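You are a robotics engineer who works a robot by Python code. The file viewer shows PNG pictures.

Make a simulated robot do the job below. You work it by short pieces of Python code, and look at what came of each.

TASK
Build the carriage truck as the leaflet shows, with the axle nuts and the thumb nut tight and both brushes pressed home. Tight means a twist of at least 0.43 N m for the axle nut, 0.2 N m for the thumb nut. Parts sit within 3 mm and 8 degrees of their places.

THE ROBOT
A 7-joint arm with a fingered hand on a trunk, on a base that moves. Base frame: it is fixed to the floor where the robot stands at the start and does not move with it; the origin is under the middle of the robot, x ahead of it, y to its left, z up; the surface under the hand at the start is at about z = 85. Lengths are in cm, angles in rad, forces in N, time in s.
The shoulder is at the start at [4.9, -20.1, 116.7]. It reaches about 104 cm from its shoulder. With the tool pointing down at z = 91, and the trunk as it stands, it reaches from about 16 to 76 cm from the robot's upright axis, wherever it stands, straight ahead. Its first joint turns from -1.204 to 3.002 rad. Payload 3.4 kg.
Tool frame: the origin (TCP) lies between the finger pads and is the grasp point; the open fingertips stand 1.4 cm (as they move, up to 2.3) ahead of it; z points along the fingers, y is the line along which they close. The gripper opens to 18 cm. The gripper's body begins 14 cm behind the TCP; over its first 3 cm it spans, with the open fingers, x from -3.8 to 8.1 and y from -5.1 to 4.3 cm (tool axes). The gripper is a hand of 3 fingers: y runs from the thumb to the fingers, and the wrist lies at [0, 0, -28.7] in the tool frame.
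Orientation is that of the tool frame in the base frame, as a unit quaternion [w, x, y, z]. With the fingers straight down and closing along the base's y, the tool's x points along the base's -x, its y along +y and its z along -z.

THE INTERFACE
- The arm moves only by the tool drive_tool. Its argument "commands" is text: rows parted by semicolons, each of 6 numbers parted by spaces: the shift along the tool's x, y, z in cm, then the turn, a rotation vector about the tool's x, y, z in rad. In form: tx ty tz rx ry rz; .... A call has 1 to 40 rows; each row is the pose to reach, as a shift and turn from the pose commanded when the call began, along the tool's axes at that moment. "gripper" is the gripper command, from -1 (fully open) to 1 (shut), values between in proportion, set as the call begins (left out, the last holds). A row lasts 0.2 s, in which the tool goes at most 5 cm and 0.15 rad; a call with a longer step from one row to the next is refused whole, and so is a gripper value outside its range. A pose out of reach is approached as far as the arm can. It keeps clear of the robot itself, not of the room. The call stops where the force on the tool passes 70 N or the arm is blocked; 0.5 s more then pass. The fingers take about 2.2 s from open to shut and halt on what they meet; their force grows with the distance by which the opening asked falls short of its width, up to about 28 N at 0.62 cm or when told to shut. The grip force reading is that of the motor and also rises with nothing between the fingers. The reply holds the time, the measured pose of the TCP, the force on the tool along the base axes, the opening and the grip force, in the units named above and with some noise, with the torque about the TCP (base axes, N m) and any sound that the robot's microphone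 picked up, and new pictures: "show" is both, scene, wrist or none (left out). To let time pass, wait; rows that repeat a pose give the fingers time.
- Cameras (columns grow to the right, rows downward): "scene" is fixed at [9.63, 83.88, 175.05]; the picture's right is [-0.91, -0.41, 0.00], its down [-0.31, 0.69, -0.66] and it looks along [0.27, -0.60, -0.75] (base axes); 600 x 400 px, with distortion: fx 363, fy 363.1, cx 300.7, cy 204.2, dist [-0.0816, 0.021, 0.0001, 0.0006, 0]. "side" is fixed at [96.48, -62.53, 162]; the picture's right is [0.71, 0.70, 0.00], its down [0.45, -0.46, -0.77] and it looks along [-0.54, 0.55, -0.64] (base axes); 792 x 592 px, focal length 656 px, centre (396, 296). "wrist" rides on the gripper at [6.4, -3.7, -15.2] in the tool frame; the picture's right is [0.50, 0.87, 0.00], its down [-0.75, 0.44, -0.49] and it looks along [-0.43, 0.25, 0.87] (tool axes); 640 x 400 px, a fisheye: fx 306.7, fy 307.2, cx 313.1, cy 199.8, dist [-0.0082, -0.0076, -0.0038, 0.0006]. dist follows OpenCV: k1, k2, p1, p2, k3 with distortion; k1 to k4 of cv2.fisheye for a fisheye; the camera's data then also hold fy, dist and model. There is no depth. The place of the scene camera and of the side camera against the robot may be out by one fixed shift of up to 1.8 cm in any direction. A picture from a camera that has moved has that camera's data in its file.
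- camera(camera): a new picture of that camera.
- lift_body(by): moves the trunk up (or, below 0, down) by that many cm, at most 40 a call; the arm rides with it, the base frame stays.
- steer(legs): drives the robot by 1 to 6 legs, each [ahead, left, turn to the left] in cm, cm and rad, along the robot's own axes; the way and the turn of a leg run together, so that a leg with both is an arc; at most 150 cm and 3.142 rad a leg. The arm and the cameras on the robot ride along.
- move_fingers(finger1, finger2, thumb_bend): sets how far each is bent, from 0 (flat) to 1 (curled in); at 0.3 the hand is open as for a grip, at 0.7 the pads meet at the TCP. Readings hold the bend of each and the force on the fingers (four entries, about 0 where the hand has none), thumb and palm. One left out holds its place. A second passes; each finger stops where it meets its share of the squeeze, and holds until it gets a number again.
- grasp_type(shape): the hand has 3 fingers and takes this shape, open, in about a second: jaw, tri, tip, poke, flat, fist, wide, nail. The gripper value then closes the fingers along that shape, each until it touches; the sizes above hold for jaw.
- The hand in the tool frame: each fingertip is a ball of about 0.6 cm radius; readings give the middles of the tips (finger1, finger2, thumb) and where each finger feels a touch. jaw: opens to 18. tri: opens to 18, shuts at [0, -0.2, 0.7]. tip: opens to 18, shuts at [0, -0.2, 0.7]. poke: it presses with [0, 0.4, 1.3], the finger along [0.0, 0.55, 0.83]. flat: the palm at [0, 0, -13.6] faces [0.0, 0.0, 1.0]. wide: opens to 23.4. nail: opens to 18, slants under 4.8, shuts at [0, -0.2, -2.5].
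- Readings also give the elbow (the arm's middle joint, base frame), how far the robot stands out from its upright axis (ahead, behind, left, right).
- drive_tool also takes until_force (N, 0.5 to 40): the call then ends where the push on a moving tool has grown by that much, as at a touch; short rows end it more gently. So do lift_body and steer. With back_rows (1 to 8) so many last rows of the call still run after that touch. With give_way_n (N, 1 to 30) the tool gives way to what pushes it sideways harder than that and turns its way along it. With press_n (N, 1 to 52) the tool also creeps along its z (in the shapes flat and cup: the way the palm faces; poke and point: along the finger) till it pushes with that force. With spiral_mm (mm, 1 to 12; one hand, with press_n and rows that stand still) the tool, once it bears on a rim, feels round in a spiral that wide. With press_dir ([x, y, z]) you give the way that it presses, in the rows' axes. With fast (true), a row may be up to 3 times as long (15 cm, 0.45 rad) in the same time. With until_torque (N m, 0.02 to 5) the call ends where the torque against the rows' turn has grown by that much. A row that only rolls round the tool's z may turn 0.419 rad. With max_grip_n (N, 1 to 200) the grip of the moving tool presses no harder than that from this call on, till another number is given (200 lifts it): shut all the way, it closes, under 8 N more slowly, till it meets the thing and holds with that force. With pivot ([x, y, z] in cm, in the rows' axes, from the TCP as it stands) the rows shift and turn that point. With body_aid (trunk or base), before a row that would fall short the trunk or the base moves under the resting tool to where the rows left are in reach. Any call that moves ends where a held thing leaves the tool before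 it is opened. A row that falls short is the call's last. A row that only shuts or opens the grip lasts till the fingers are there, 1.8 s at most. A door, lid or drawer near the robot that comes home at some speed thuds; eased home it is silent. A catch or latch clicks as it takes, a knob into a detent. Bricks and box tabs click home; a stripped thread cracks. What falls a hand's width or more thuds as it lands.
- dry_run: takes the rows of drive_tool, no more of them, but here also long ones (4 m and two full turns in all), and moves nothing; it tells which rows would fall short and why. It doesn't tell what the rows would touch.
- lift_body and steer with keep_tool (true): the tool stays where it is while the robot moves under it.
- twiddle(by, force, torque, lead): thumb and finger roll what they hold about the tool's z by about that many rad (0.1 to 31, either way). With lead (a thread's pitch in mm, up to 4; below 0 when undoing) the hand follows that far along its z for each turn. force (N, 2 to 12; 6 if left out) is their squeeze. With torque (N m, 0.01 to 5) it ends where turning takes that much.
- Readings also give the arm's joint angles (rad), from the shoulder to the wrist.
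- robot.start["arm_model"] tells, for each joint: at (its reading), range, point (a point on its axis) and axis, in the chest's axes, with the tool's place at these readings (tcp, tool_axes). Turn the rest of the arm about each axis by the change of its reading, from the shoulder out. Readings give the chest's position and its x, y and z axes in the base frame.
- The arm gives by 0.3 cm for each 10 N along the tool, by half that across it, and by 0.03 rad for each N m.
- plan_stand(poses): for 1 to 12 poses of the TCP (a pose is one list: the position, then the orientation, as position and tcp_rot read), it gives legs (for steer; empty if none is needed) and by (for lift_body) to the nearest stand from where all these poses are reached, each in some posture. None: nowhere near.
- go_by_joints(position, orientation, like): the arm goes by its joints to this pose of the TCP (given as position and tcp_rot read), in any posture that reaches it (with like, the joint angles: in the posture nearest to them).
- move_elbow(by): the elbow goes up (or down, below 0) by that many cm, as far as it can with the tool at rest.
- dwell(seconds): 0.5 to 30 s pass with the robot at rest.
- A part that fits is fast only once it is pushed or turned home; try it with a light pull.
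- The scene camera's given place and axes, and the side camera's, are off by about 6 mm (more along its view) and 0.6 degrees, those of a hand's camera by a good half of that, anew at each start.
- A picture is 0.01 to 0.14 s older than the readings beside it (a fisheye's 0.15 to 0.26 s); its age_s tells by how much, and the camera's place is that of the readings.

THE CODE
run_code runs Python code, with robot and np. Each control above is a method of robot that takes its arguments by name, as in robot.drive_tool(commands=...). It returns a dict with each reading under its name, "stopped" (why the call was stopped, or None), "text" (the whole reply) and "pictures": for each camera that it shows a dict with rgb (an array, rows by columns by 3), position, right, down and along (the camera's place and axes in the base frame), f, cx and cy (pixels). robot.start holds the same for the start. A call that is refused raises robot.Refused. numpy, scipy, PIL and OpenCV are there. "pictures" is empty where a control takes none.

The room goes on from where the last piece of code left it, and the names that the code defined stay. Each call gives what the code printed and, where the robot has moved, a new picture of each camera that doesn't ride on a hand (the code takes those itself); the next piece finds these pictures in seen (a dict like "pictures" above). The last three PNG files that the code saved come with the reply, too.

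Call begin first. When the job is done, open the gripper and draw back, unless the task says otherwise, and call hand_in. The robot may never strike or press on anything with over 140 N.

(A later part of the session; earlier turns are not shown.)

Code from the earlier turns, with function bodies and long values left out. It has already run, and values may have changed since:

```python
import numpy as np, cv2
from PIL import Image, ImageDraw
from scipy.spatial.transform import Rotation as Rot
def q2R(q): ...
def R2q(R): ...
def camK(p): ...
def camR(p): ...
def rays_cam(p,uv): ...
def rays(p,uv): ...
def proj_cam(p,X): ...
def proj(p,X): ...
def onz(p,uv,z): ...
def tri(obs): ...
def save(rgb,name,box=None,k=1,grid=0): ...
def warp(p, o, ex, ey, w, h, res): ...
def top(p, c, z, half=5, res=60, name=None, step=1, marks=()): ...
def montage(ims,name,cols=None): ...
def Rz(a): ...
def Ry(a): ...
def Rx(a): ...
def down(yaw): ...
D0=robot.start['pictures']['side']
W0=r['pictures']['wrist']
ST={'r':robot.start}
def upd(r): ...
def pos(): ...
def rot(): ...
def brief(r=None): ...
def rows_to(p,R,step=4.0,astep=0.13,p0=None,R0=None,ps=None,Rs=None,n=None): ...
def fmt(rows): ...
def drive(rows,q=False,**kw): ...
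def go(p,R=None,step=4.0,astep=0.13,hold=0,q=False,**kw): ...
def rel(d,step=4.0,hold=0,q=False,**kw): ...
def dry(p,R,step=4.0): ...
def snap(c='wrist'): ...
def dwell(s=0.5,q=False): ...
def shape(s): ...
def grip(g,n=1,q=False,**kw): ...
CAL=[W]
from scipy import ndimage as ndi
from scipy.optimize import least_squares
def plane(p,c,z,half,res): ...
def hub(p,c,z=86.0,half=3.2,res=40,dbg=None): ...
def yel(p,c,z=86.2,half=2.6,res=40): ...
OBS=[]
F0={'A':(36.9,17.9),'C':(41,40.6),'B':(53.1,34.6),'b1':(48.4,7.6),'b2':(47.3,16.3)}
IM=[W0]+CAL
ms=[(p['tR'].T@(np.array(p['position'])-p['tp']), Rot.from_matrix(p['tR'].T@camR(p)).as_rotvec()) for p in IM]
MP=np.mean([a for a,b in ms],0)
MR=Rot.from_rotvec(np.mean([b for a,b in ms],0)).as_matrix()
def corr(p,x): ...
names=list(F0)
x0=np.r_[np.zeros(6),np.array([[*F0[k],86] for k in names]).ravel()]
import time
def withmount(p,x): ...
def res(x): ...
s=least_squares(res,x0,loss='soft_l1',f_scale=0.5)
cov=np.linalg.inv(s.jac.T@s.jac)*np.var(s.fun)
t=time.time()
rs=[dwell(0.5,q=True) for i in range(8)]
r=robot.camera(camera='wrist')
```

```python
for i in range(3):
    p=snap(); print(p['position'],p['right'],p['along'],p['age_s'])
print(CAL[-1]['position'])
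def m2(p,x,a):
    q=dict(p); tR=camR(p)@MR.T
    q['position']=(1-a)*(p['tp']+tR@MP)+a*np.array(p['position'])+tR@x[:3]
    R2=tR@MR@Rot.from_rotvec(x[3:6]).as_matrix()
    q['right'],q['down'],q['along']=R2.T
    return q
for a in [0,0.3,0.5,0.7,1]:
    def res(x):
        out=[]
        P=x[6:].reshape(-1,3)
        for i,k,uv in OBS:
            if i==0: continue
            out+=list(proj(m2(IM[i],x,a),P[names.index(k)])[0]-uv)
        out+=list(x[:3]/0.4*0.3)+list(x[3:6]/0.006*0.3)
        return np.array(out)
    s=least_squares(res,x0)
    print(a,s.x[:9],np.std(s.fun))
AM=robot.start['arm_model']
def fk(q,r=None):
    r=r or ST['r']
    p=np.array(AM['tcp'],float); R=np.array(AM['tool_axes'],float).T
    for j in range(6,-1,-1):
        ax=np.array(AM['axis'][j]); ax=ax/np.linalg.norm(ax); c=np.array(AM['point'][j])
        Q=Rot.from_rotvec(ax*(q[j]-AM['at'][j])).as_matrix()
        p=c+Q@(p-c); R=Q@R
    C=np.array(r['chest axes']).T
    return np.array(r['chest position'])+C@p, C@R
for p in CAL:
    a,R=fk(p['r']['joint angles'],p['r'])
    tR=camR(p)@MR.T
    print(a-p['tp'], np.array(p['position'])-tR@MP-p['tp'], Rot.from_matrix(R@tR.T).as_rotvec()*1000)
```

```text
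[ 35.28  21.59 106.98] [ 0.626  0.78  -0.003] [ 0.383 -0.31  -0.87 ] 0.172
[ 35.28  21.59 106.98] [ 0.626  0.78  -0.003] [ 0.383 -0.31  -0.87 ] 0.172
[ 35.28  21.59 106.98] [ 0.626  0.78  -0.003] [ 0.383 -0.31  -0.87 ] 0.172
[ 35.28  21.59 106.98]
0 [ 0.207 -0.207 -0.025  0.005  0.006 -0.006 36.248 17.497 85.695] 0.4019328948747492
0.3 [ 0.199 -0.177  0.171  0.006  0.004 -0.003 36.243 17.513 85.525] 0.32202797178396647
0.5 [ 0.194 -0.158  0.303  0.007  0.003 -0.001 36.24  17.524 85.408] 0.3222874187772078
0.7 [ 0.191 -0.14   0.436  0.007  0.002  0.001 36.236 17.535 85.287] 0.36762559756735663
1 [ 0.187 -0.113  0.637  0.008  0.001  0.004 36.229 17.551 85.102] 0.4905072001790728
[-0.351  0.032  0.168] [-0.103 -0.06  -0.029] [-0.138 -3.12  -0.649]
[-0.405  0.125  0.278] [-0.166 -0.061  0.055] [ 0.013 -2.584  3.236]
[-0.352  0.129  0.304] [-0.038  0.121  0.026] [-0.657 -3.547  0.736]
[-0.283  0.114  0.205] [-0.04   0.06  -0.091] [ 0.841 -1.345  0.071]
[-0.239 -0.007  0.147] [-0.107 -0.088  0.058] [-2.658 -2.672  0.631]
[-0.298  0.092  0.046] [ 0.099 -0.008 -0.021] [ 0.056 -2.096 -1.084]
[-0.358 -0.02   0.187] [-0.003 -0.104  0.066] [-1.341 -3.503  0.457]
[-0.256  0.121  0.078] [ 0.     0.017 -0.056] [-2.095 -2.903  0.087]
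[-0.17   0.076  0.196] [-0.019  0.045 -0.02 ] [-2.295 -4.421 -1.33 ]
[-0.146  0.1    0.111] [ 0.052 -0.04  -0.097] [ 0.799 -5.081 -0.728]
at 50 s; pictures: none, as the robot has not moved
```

```python
def res(x):
    out=[]
    P=x[6:].reshape(-1,3)
    for i,k,uv in OBS:
        if i==0: continue
        out+=list(proj(m2(IM[i],x,0.4),P[names.index(k)])[0]-uv)
    out+=list(x[:3]/0.4*0.3)+list(x[3:6]/0.006*0.3)
    return np.array(out)
s=least_squares(res,x0); XM=s.x[:6].copy(); print(s.x)
def fix(p):
    raw=p.get('raw',p); q=m2(raw,XM,0.4); q['raw']=raw
    tR=camR(raw)@MR.T
    q['TR']=tR; q['TP']=0.6*raw['tp']+0.4*(np.array(raw['position'])-tR@MP)
    return q
def look(): return fix(snap())
go([36,6,92],down(-0.52),gripper=0.8,hold=2)
r=go([36,6,87.2],down(-0.52),hold=2); print(r['fingertips'])
r=go([36,6,84.5],down(-0.52),step=0.1,until_force=2); print(r['text'])
r=dwell(1); print(r['text'])
W=look(); save(W['rgb'],'w.png',k=2)
rel([0,0,6])
```

```text
[ 0.196 -0.167  0.237  0.006  0.004 -0.002 36.242 17.519 85.467 40.404 40.439 85.337 52.554 34.463 85.369 48.13   7.55  85.777 46.971 16.399 85.868]
t 52.2 p [36.12, 5.84, 92.09] z [ 0.006  0.    -1.   ] yaw -0.522 F [0.1, 0.9, -0.1] T [0.03, -0.03, 0.02] gap 1.46 gf 0.0 ff [0.0, 0.0, 0.0, 0.0, 0.0, 0.0] stop None
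t 53.5 p [36.17, 6.0, 87.06] z [-0.002 -0.001 -1.   ] yaw -0.522 F [-1.1, -0.2, -0.5] T [-0.02, -0.03, 0.02] gap 1.62 gf 0.0 ff [0.0, 0.0, 0.0, 0.0, 0.1, 0.1] stop None
[[1.32, 0.82, 0.74], [-1.35, 0.74, 0.88], [0.08, -1.47, 0.77]]
t 55.6 p [36.02, 6.1, 86.46] z [-0.002 -0.001 -1.   ] yaw -0.522 F [0.0, -0.4, 0.3] T [-0.01, -0.01, -0.04] gap 1.73 gf 0.0 ff [0.0, 0.3, 0.0, 0.0, 0.0, 0.0] stop stopped in row 8: the force on the tool changed by as much as was asked; the commanded pose now lies on the row's line, as far along as the tool got
time: 55.6
position: [36.02, 6.1, 86.46]
tcp_rot: [-0.001, 0.258, 0.966, -0.001]
wrist_force: [0.0, -0.4, 0.3]
wrist_torque: [-0.01, -0.01, -0.04]
finger_gap: 1.73
finger_force: 0.0
shape: jaw
bend: [0.66, 0.66, 0.66]
finger forces: [0.0, 0.3, 0.0, 0.0, 0.0, 0.0]
fingertips: [[1.36, 0.78, 0.73], [-1.34, 0.84, 0.77], [0.08, -1.47, 0.77]]
touch: [-, [-1.25, 0.84, 1.5], -]
joint angles: [1.983, 0.293, -1.831, 2.365, 1.663, -1.25, 0.969]
elbow: [41.5, -28.04, 126.19]
joints allow a turn about the tool's z of: [2.094, -3.84]
trunk travel left (down, up): [-26.6, 27.6]
robot x, y, heading: [0.06, -0.29, -0.005]
stands out: [49.5, 25.7, 24.0, 36.5]
chest position: [3.52, -0.27, 115.95]
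chest axes: [[0.9941, 0.0003, -0.1085], [0.0, 1.0, 0.0023], [0.1085, -0.0023, 0.9941]]
stopped in row 8: the force on the tool changed by as much as was asked; the commanded pose now lies on the row's line, as far along as the tool got
t 56.6 p [36.01, 6.1, 86.47] z [-0.002 -0.001 -1.   ] yaw -0.522 F [0.6, -0.1, 0.5] T [0.04, 0.01, 0.01] gap 1.73 gf 0.1 ff [0.1, 0.2, 0.1, 0.0, 0.1, 0.1] stop None
time: 56.6
position: [36.01, 6.1, 86.47]
tcp_rot: [-0.001, 0.258, 0.966, -0.001]
wrist_force: [0.6, -0.1, 0.5]
mean force: [0.0, 0.21, 0.41]
wrist_torque: [0.04, 0.01, 0.01]
finger_gap: 1.73
finger_force: 0.1
shape: jaw
bend: [0.66, 0.66, 0.66]
finger forces: [0.1, 0.2, 0.1, 0.0, 0.1, 0.1]
fingertips: [[1.36, 0.78, 0.73], [-1.34, 0.84, 0.77], [0.08, -1.47, 0.77]]
joint angles: [1.983, 0.293, -1.831, 2.365, 1.663, -1.25, 0.969]
elbow: [41.5, -28.04, 126.19]
trunk travel left (down, up): [-26.6, 27.6]
robot x, y, heading: [0.06, -0.29, -0.005]
stands out: [49.5, 25.7, 24.0, 36.5]
chest position: [3.52, -0.27, 115.95]
chest axes: [[0.9941, 0.0003, -0.1085], [0.0, 1.0, 0.0023], [0.1085, -0.0023, 0.9941]]
t 57.7 p [36.15, 6.22, 92.68] z [ 0.001  0.002 -1.   ] yaw -0.514 F [0.4, 0.3, 0.0] T [0.02, 0.03, -0.04] gap 1.73 gf 0.1 ff [0.0, 0.0, 0.0, 0.1, 0.1, 0.1] stop None
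at 58 s; pictures: scene, side, w.png
```

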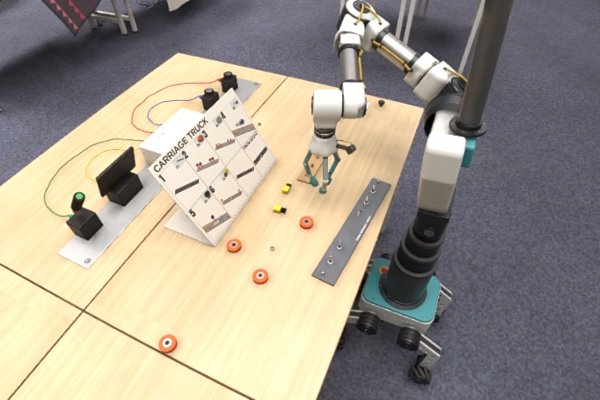

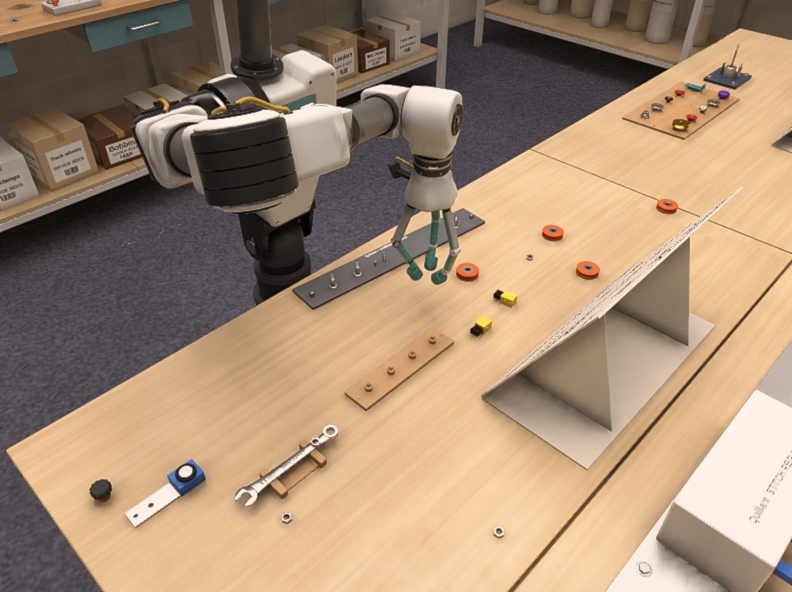

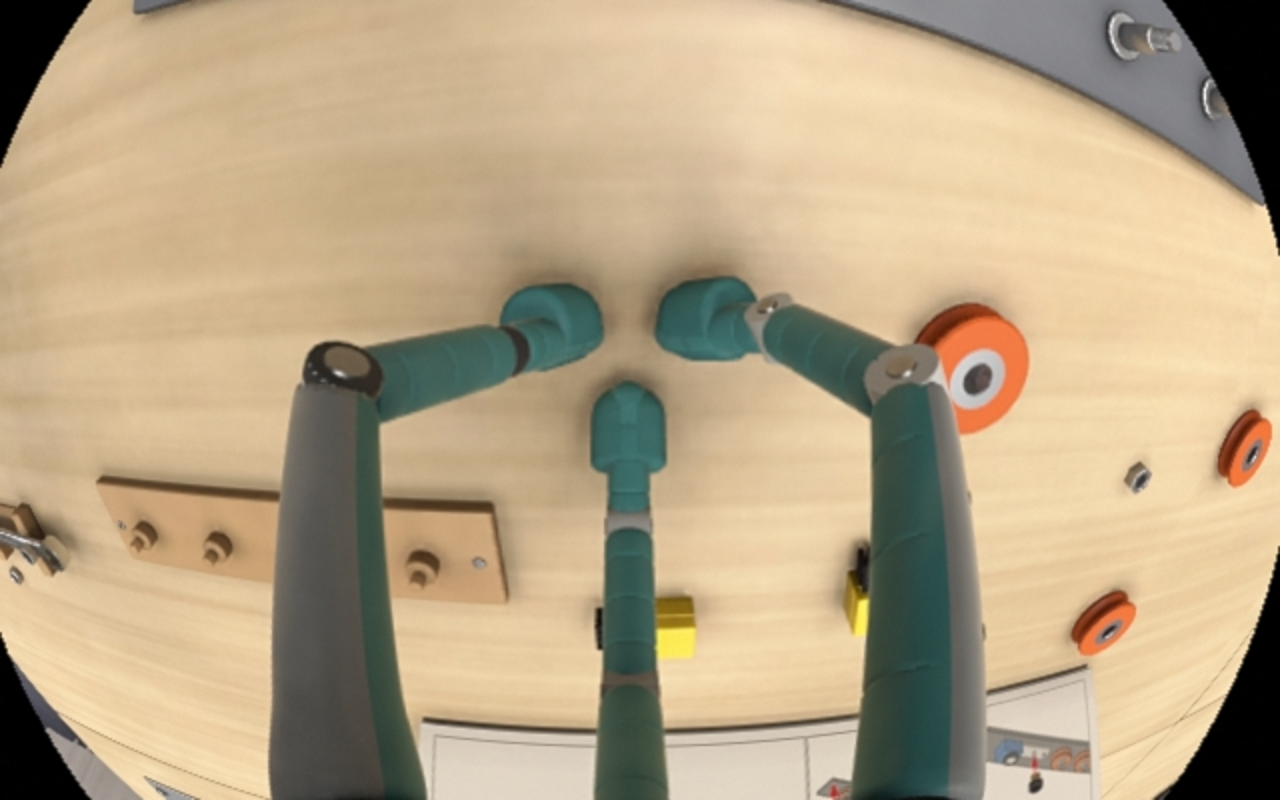

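```python
def ncc(a,b):
    a=a-a.mean(); b=b-b.mean(); return (a*b).sum()/np.sqrt((a*a).sum()*(b*b).sum())
def hp(p,c,z):
    a=warp(p,[c[0]+3,c[1]+2,z],[0,-1,0],[-1,0,0],4,6,20).astype(float).mean(2)
    return ndi.gaussian_filter(a,(1.5,6))-ndi.gaussian_filter(a,(10,10))
CF=[fix(p) for p in CAL]
for c,ids in [((41,23),(1,2,3,8,9)),((39,11),(1,2,3,8,9))]:
  for i in ids:
    for j in ids:
        if j<=i or abs(CF[i]['position'][0]-CF[j]['position'][0])<5: continue
        zs=np.arange(83,86.5,0.05); v=[ncc(hp(CF[i],c,z),hp(CF[j],c,z)) for z in zs]
        print(c,i,j,round(zs[np.argmax(v)],2),round(max(v),2))
print(onz(D0,[(20,240),(130,205),(380,112),(440,92)],5))
print(onz(D0,[(20,240),(130,205),(380,112),(440,92)],15))
```

```text
(41, 23) 1 3 86.4 0.04
(41, 23) 1 8 83.65 0.08
(41, 23) 2 3 84.0 0.88
(41, 23) 3 9 83.65 0.09
(41, 23) 8 9 85.75 0.03
(39, 11) 1 3 83.75 0.15
(39, 11) 1 8 83.5 0.14
(39, 11) 2 3 84.15 0.86
(39, 11) 3 9 84.05 0.86
(39, 11) 8 9 83.8 0.9
[[-171.755  -11.719    5.   ]
 [-164.134   33.743    5.   ]
 [-153.736  180.335    5.   ]
 [-148.121  224.782    5.   ]]
[[-154.67   -14.955   15.   ]
 [-147.534   27.61    15.   ]
 [-137.799  164.866   15.   ]
 [-132.542  206.482   15.   ]]
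at 58 s; pictures: none, as the robot has not moved
```

```python
XM[2]=-0.71
def tipdraw(p,k=4,box=(220,110,420,260)):
    im=save(p['rgb'],None,box,k); d=ImageDraw.Draw(im)
    for t in p['r']['fingertips']:
        X=p['TP']+p['TR']@np.array(t); u=(proj(p,X)[0]-box[:2]+.5)*k; rr=0.6/np.linalg.norm(X-p['position'])*307*k
        d.ellipse([u[0]-rr,u[1]-rr,u[0]+rr,u[1]+rr],outline=(255,0,0))
    return im
tipdraw(fix(W)).save('a.png')
go([40,-5,97],down(-0.52),gripper=-0.3)
SV={}
for nm,(x,y,z,yaw) in dict(sp=(49,-33,96,-0.52),sp2=(49,-33,96,-1.6),st=(38,-49,96,-1.6)).items():
    r=go([x,y,z],down(yaw),hold=2,q=True)
    if r['stopped']: print(r['text']); break
    r=dwell(0.5); print(r['joint angles'])
    SV[nm]=look()
montage([save(c['rgb'],None,k=1.5) for c in SV.values()],'m.png',2)
```

```text
t 59.1 p [39.64, -5.08, 96.75] z [-0.006  0.002 -1.   ] yaw -0.522 F [-0.9, 0.0, -0.6] T [0.01, 0.05, 0.02] gap 11.81 gf 0.0 ff [0.1, 0.0, 0.0, 0.0, 0.1, 0.0] stop None
t 62.1 p [48.83, -32.86, 96.18] z [ 0.008 -0.    -1.   ] yaw -0.522 F [0.6, -0.2, 0.0] T [-0.03, 0.01, -0.02] gap 11.81 gf 0.1 ff [0.1, 0.0, 0.0, 0.0, 0.1, 0.0] stop None
[2.08, 1.23, -1.792, 2.189, 1.768, -1.628, -0.101]
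t 65.1 p [49.19, -33.21, 95.89] z [-0.001  0.001 -1.   ] yaw -1.596 F [-0.8, -0.3, 0.4] T [0.01, -0.02, 0.02] gap 11.81 gf 0.0 ff [0.1, 0.0, 0.0, 0.1, 0.0, 0.1] stop None
[2.021, 1.223, -1.761, 2.164, 1.751, -1.628, 0.96]
t 67.4 p [37.88, -49.22, 96.31] z [-0.002 -0.007 -1.   ] yaw -1.608 F [0.5, 0.4, -0.1] T [-0.03, -0.01, -0.01] gap 11.81 gf 0.1 ff [0.0, 0.1, 0.1, 0.0, 0.0, 0.0] stop None
[2.021, 1.688, -1.658, 2.246, 1.7, -1.812, 0.611]
at 67 s; pictures: scene, side, a.png, m.png
```

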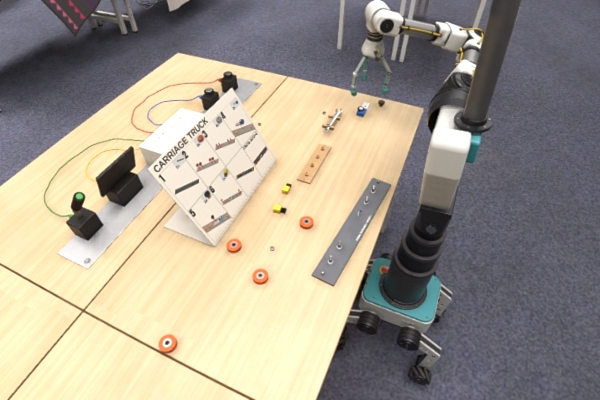

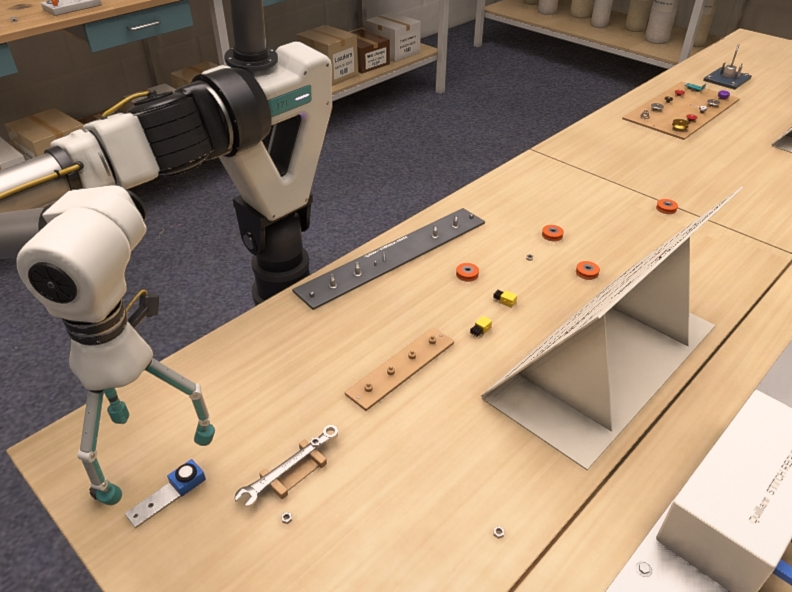

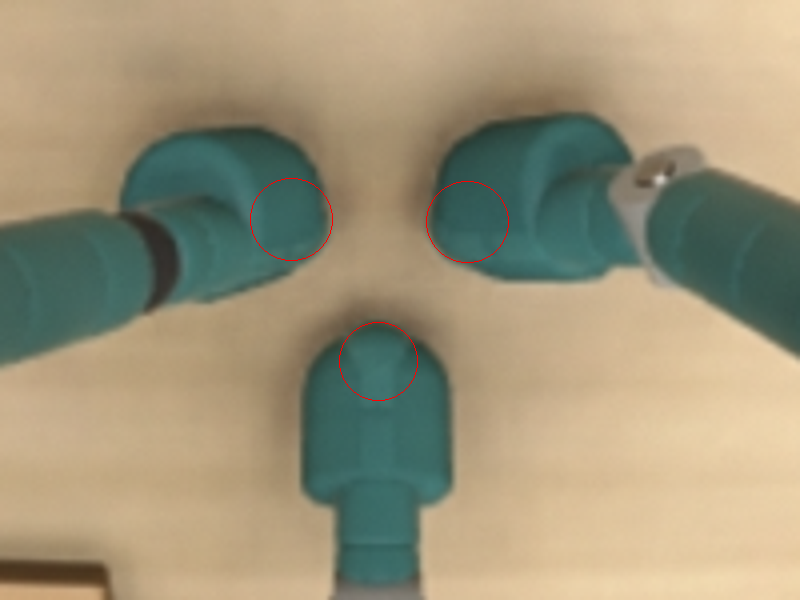

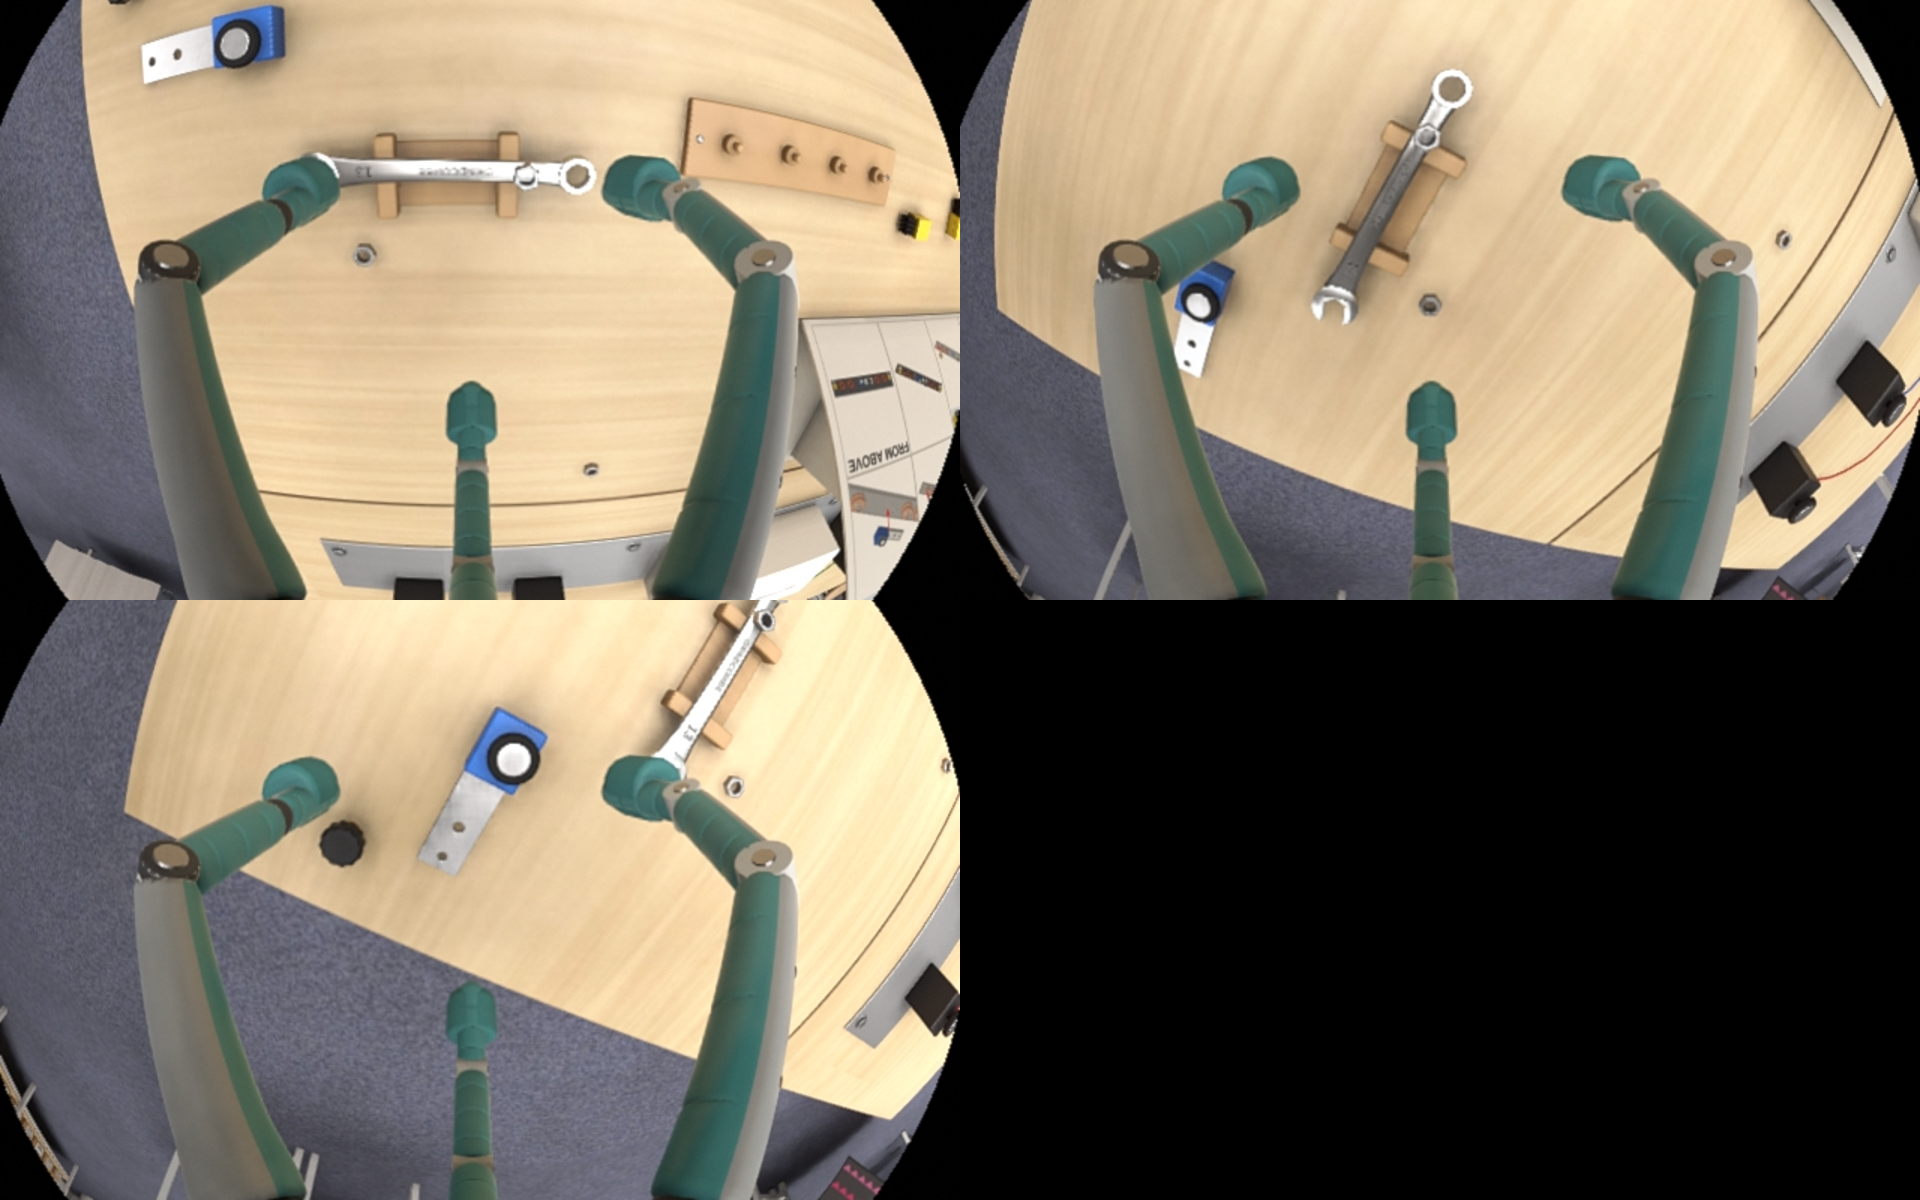

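```python
go([44,-5,100],down(-0.52))
r=upd(robot.steer(legs=[[-20,5,0]])); print(r['text'])
PV=[]
for (x,y,z,yaw) in [(23,0,94,-0.52),(23,0,94,1.0),(23,0,94,-2.1)]:
    r=go([x,y,z],down(yaw),hold=2,q=True)
    if r['stopped']: print(r['text']); break
    r=dwell(0.5); print(r['joint angles'])
    PV.append(look())
montage([save(c['rgb'],None,k=1.5) for c in PV],'m.png',2)
```

```text
t 70.4 p [43.8, -4.52, 100.0] z [-0.002  0.007 -1.   ] yaw -0.516 F [0.0, 1.0, 0.1] T [0.0, -0.02, -0.01] gap 11.81 gf 0.0 ff [0.0, 0.1, 0.1, 0.0, 0.0, 0.1] stop None
time: 72.7
position: [23.68, 0.24, 100.13]
tcp_rot: [-0.002, 0.259, 0.966, 0.002]
wrist_force: [-0.1, 0.3, 0.3]
wrist_torque: [0.0, -0.02, 0.03]
finger_gap: 11.81
finger_force: 0.2
shape: jaw
bend: [0.44, 0.44, 0.43]
finger forces: [0.0, 0.1, 0.0, 0.1, 0.0, 0.0]
fingertips: [[5.6, 3.26, 0.77], [-5.69, 3.31, 0.63], [-0.02, -6.48, 0.77]]
joint angles: [2.04, 0.628, -1.599, 2.255, 1.93, -1.529, 0.559]
elbow: [14.89, -35.15, 129.25]
trunk travel left (down, up): [-27.9, 26.3]
robot x, y, heading: [-20.39, 5.17, -0.008]
stands out: [52.7, 28.5, 26.2, 47.2]
chest position: [-17.14, 4.77, 117.23]
chest axes: [[0.9955, -0.0073, -0.0947], [0.0077, 1.0, 0.0034], [0.0947, -0.0041, 0.9955]]
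t 74.6 p [22.79, -0.14, 94.08] z [-0.002 -0.001 -1.   ] yaw -0.524 F [0.6, 0.6, -0.5] T [0.0, 0.0, 0.01] gap 11.81 gf 0.1 ff [0.0, 0.0, 0.0, 0.1, 0.1, 0.0] stop None
[1.946, 0.642, -1.674, 2.328, 1.78, -1.471, 0.609]
t 78.0 p [23.11, 0.14, 93.84] z [ 0.004  0.002 -1.   ] yaw 0.999 F [0.7, -0.3, 0.4] T [-0.01, -0.01, -0.03] gap 11.81 gf 0.1 ff [0.0, 0.0, 0.0, 0.0, 0.0, 0.0] stop None
[1.847, 0.642, -1.602, 2.321, 1.731, -1.529, -0.908]
t 83.9 p [23.07, -0.15, 94.08] z [-0.004  0.002 -1.   ] yaw -2.094 F [-0.3, 0.0, 0.0] T [0.0, 0.02, 0.01] gap 11.81 gf 0.1 ff [0.0, 0.1, 0.0, 0.0, 0.0, 0.0] stop None
[2.005, 0.63, -1.747, 2.314, 1.801, -1.412, 2.159]
at 84 s; pictures: scene, side, m.png
```

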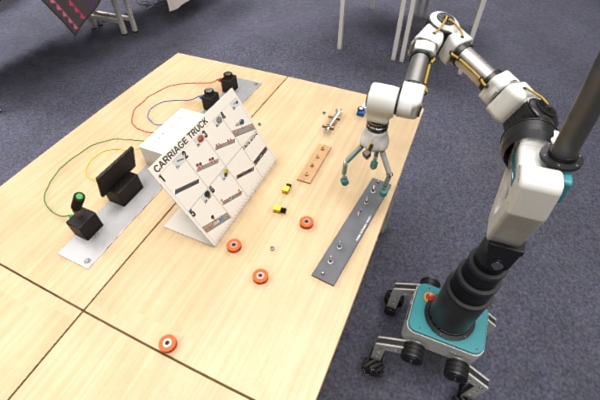

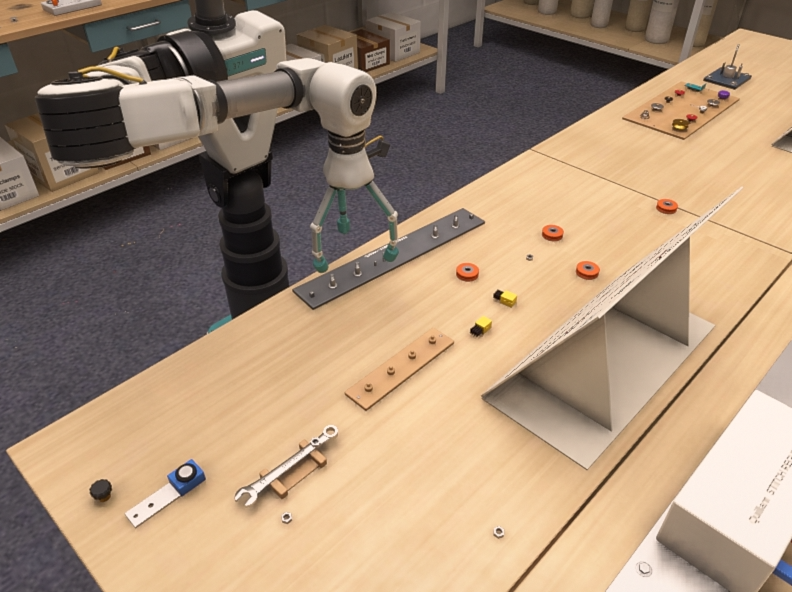

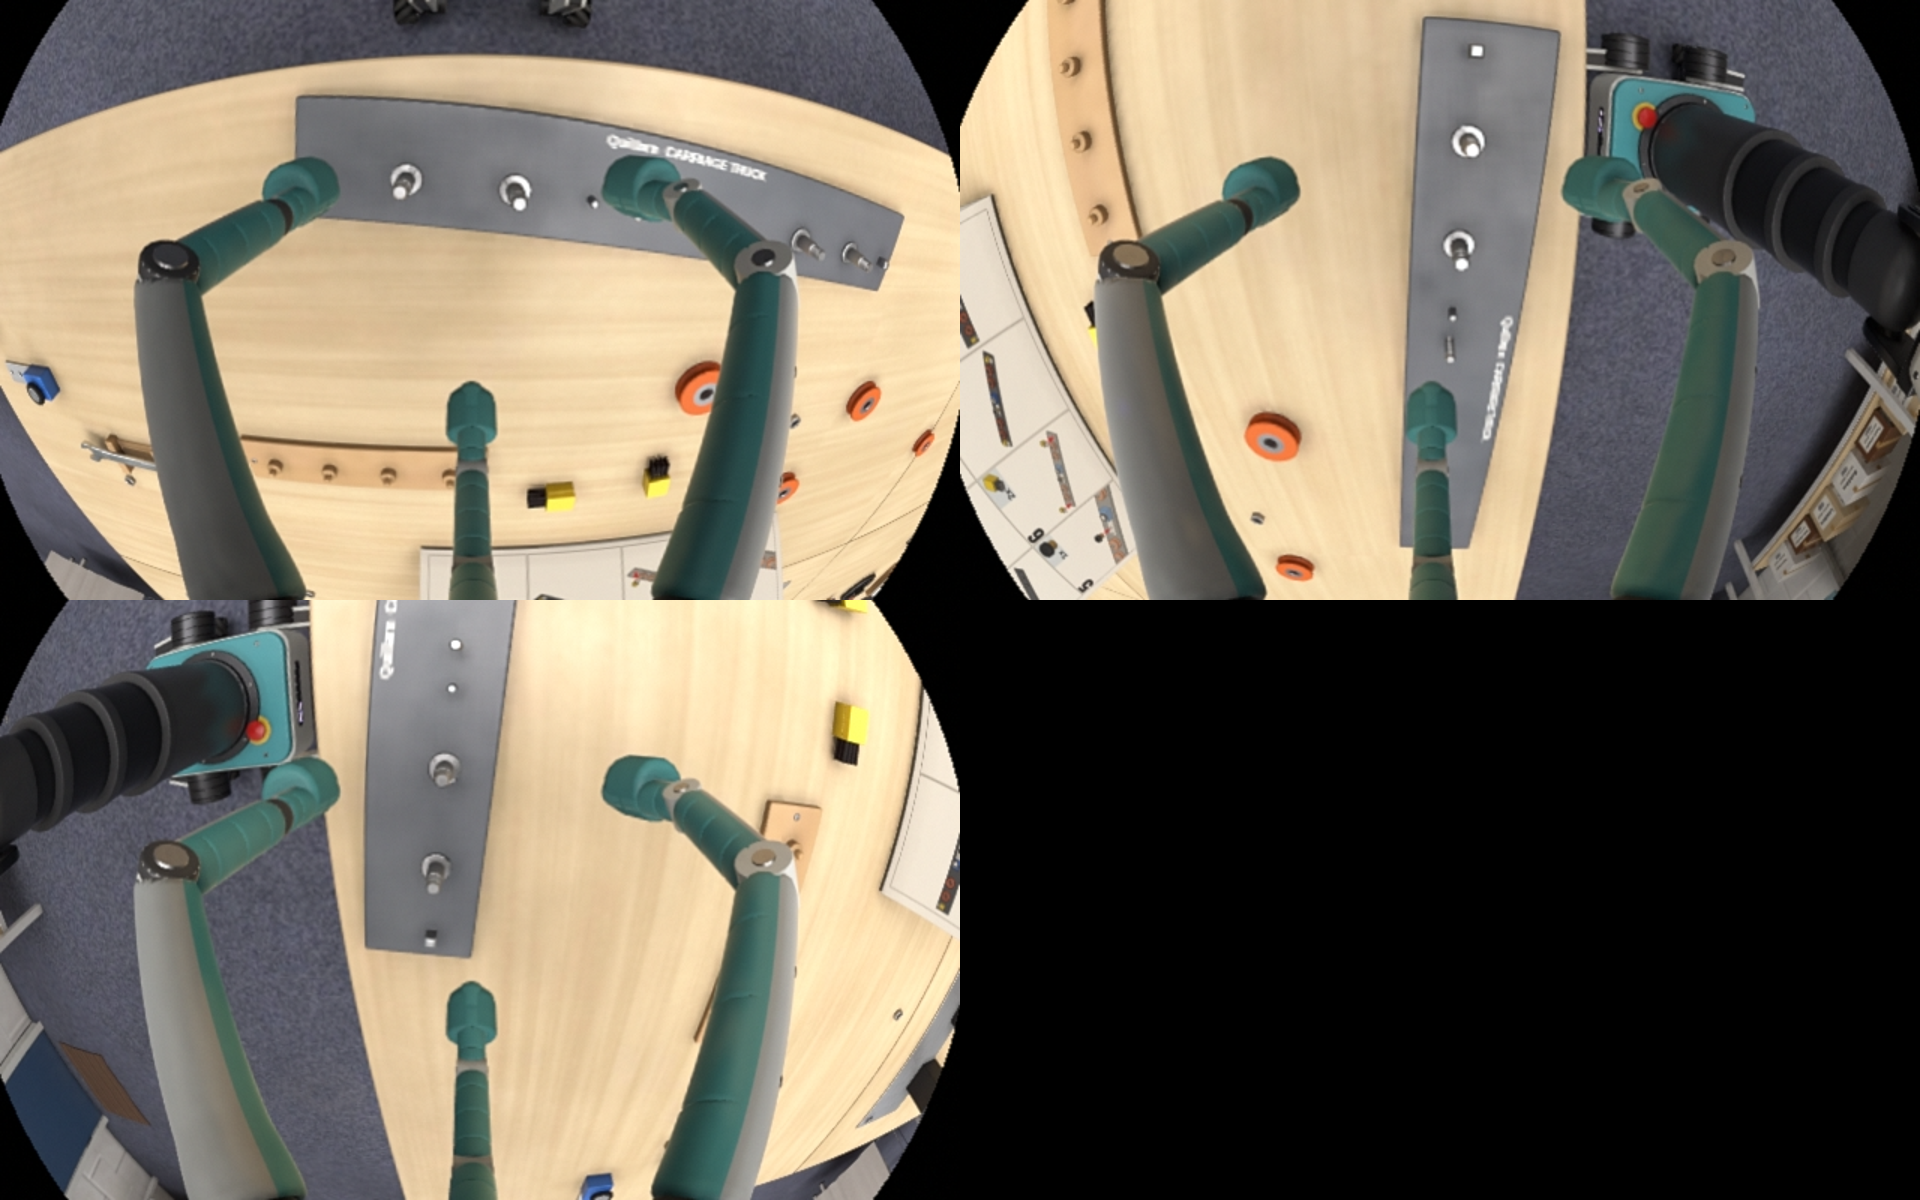

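```python
for (x,y,z,yaw) in [(23,-4,91,-2.1),(23,8,91,-2.1),(26,20,91,-2.1),(26,28,91,-2.1),(28,26,91,-0.52),(26,26,91,1.0),(25,14,91,1.0),(24,3,91,1.0),(23,-6,91,1.0),(25,-5,91,-0.52),(26,6,91,-0.52)]:
    r=go([x,y,z],down(yaw),hold=2,q=True)
    if r['stopped']: print(r['text']); break
    r=dwell(0.5,q=True); print(r['position'],r['joint angles'])
    PV.append(look())
montage([save(c['rgb'],None,k=1) for c in PV[3:]],'m.png',3)
montage([top(PV[i],[22.5,-3],85.4,half=(3,7),res=60) for i in (3,11,12)],'t.png',1)
```

```text
[22.86, -3.89, 90.89] [2.004, 0.73, -1.82, 2.386, 1.721, -1.384, 2.128]
[23.11, 8.13, 90.55] [1.916, 0.407, -1.765, 2.21, 1.714, -1.36, 2.293]
[26.21, 20.0, 91.38] [1.871, 0.101, -1.719, 1.878, 1.742, -1.386, 2.264]
[25.83, 28.13, 91.17] [1.841, -0.108, -1.693, 1.658, 1.747, -1.419, 2.262]
[28.03, 25.83, 90.88] [1.777, -0.042, -1.651, 1.667, 1.686, -1.471, 0.641]
[25.84, 25.93, 90.79] [1.73, -0.04, -1.606, 1.726, 1.641, -1.525, -0.812]
[25.08, 13.98, 91.19] [1.751, 0.271, -1.613, 2.051, 1.637, -1.517, -0.805]
[24.07, 3.07, 91.36] [1.763, 0.557, -1.62, 2.258, 1.648, -1.524, -0.885]
[22.9, -5.8, 90.79] [1.758, 0.806, -1.639, 2.382, 1.627, -1.531, -1.0]
[25.12, -5.19, 91.03] [1.758, 0.77, -1.665, 2.311, 1.614, -1.508, 0.475]
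[26.06, 6.0, 91.05] [1.74, 0.476, -1.642, 2.152, 1.627, -1.496, 0.618]
at 109 s; pictures: scene, side, m.png, t.png
```

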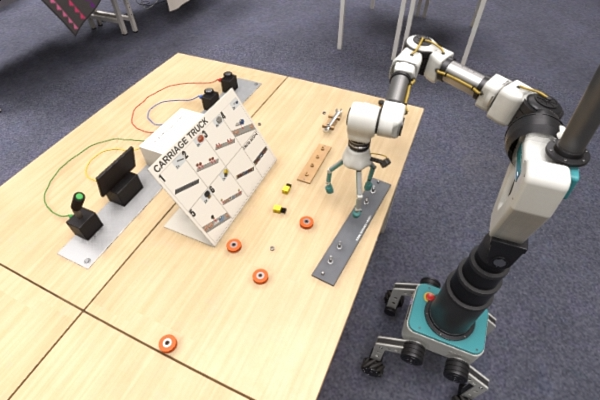

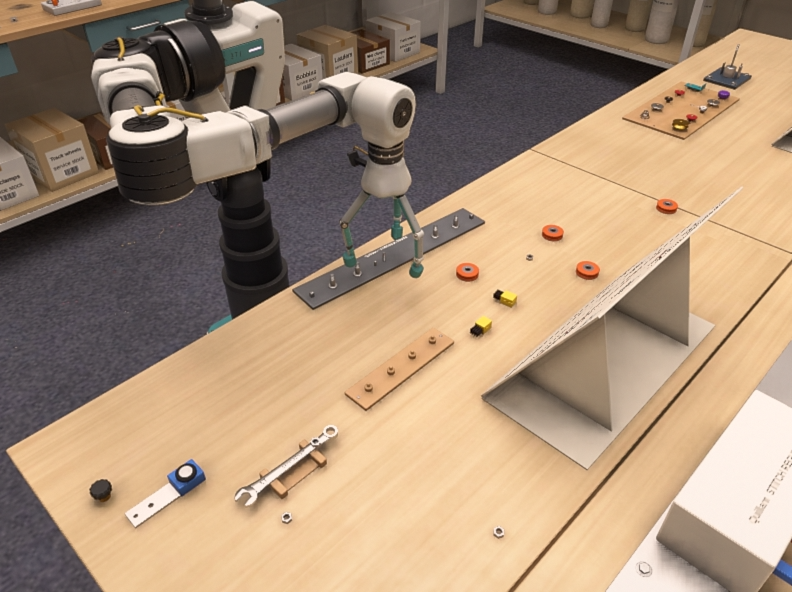

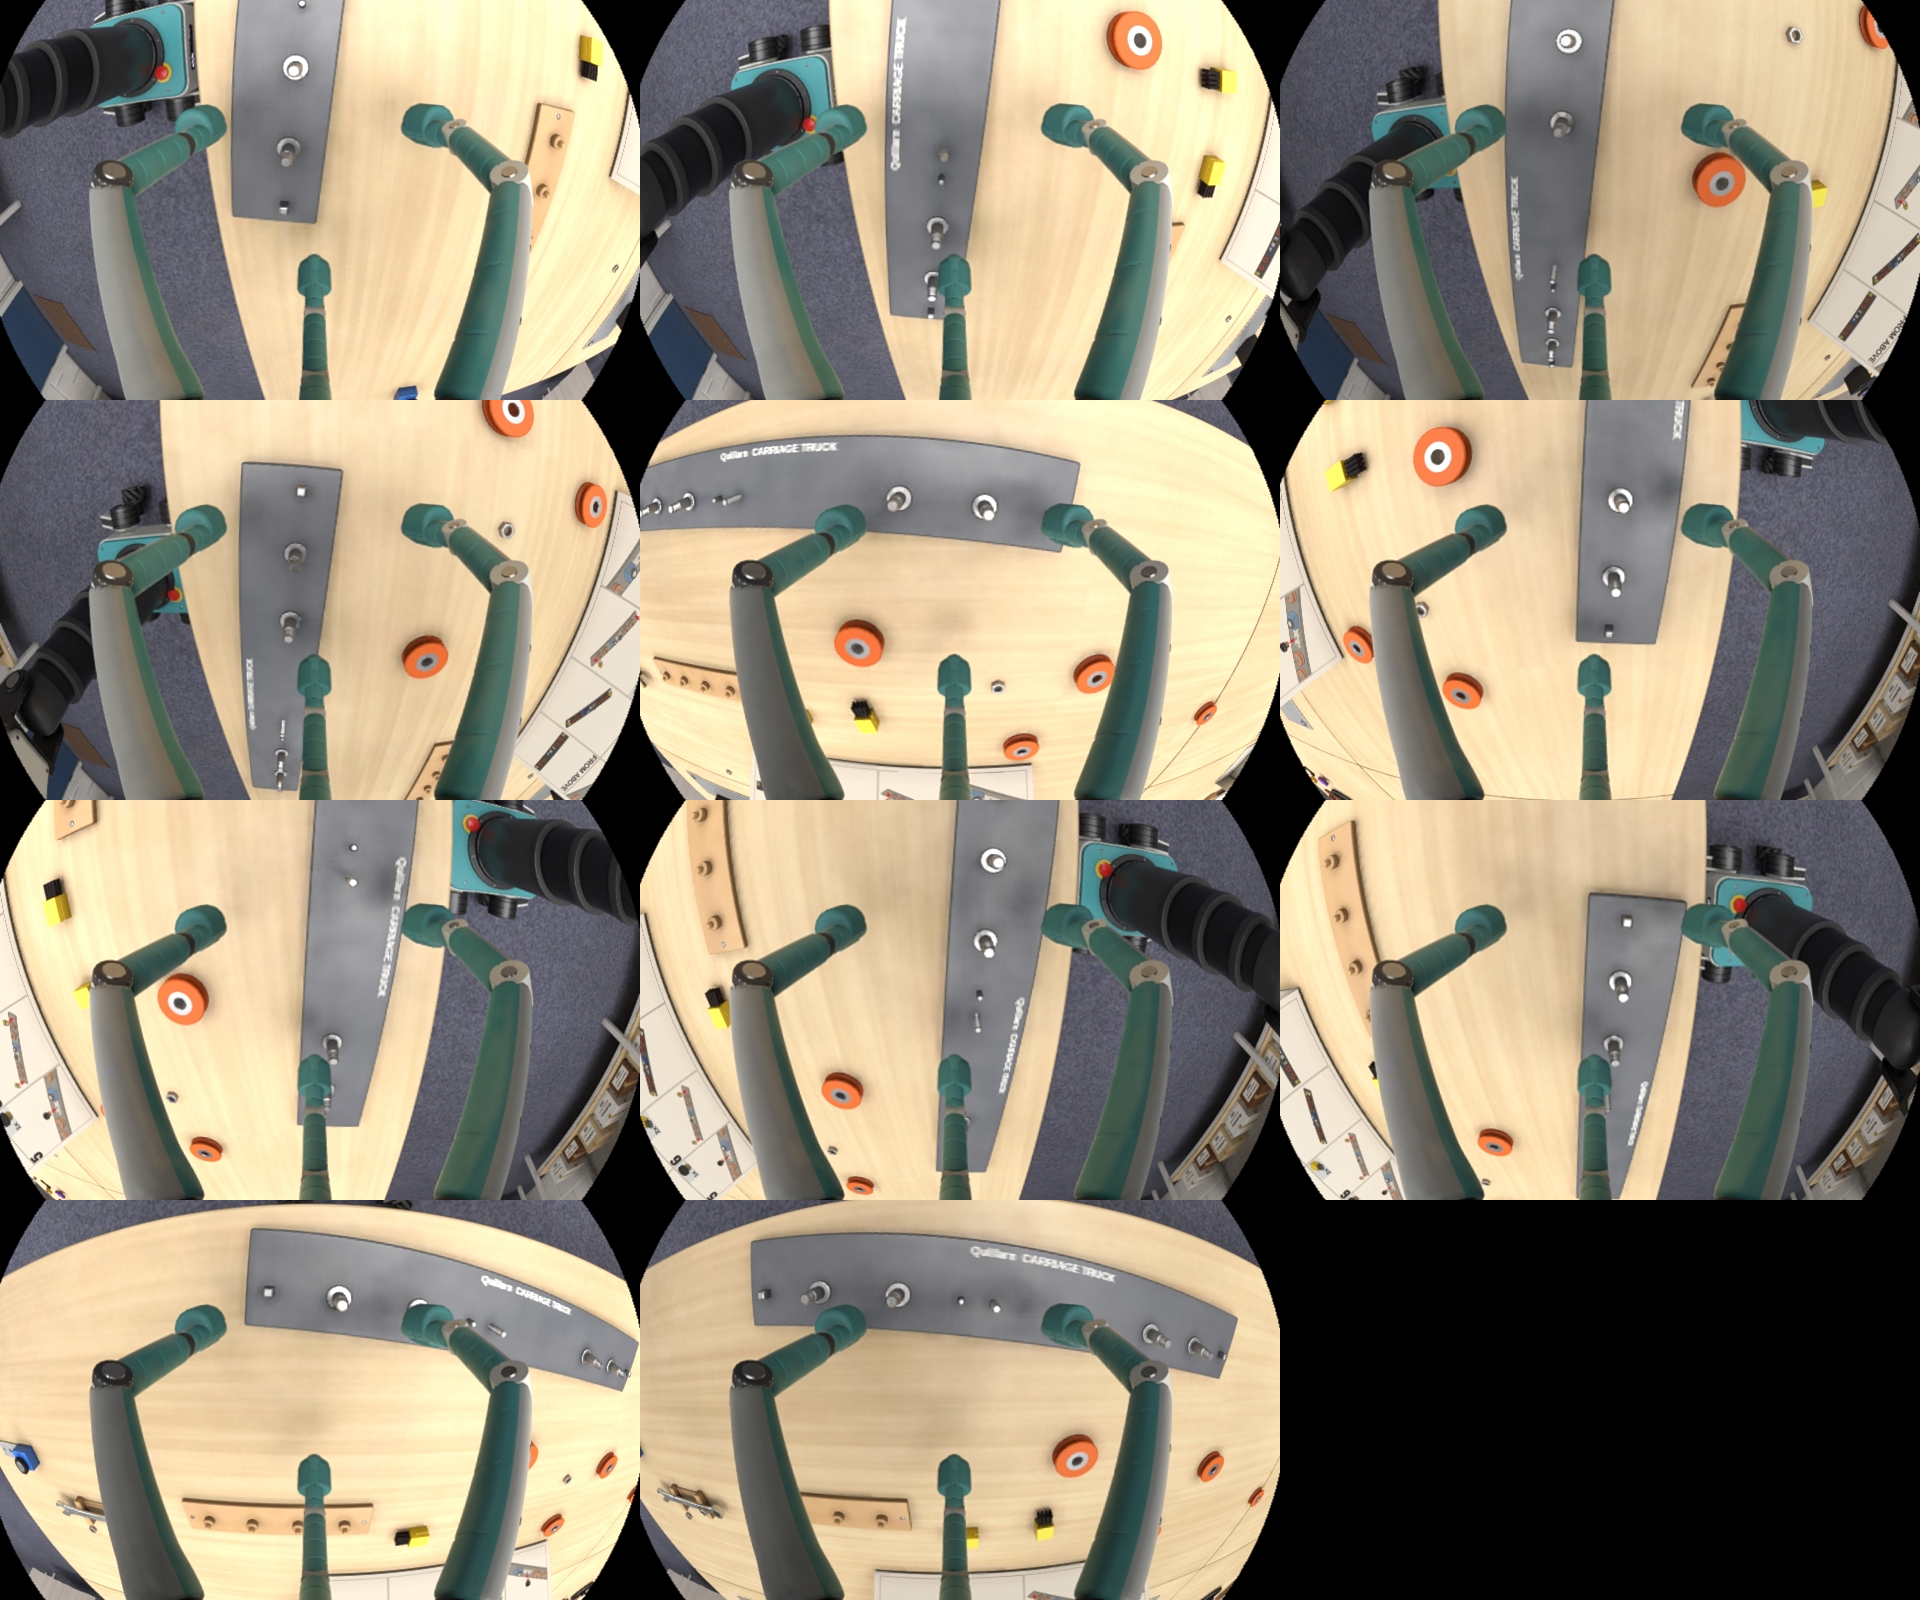

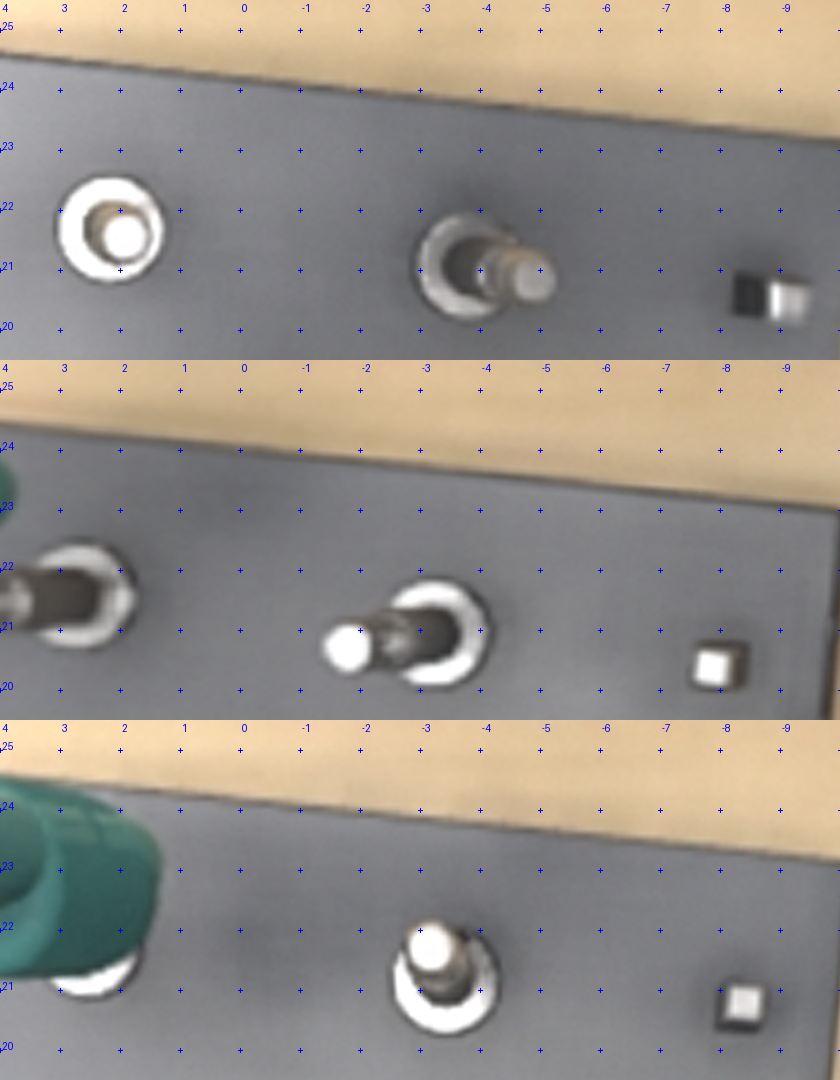

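```python
def triz(L,z): return tri([(p,proj(p,[x,y,z])[0]) for p,(x,y) in L])
print('S1top',triz([(PV[3],(20.85,-4.88)),(PV[11],(20.7,-1.78)),(PV[12],(21.72,-3.17))],85.4))
print('S1col',triz([(PV[3],(21.08,-3.8)),(PV[11],(20.95,-3.25)),(PV[12],(21.15,-3.42))],85.4))
print('P1top',triz([(PV[3],(20.48,-9.13)),(PV[11],(20.38,-7.87)),(PV[12],(20.8,-8.4))],85.4))
def disc(p,c,z,d,half=1.0,res=60,sign=1):
    a=plane(p,c,z,half+d,res).astype(np.float32).mean(2)
    n=int(d*res*0.8); Y,X=np.mgrid[-n:n+1,-n:n+1]; r=np.hypot(X,Y)/res
    t=(1/(1+np.exp((r-d/2)/0.04))).astype(np.float32)
    w=(r<d*0.8); t=(t-t[w].mean())*w
    m=cv2.filter2D(a,-1,t.astype(np.float32))*sign/np.abs(t).sum()*2
    k=int(d*res); m=m[k:-k,k:-k]
    iy,ix=np.unravel_index(np.argmax(m),m.shape)
    return np.array([c[0]+half+d-(iy+k)/res,c[1]+half+d-(ix+k)/res,z]),float(m.max())
u=np.array([0.105,0.9945]); 
S1=np.array([20.95,-3.47])
guess={'S1':(0,88.0,0.75),'S2':(6,88.0,0.75),'pin':(10.5,86.3,0.45),'T':(13,87.8,0.55),'S3':(26,88,0.75),'S4':(32,88,0.75),'P1':(-4.75,86.3,0.6),'P2':(36.75,86.3,0.6)}
ims=[]
for nm,(d,z,dia) in guess.items():
    c=S1+u*d
    vs=sorted(range(len(PV)),key=lambda i:np.linalg.norm(PV[i]['position']-np.r_[c,z]))
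    vs=[i for i in vs if 10<proj(PV[i],np.r_[c,z])[0][1]<300][:6]
    for i in vs:
        im=top(PV[i],c,z,half=2.0,res=50); ImageDraw.Draw(im).text((100,185),nm+' v%d'%i,fill=(255,0,0)); ims.append(im)
montage(ims,'m.png',6)
```

```text
S1top (array([21.061, -3.533, 88.641]), [0.07457888929591983, 0.07540163479951524, 0.0389351228923895])
S1col (array([21.055, -3.533, 86.048]), [0.08178100627761195, 0.06072956294178762, 0.059205476987034024])
P1top (array([20.577, -8.23 , 86.84 ]), [0.05770940038202626, 0.05012809754159853, 0.0373129460532279])
at 109 s; pictures: m.png
```

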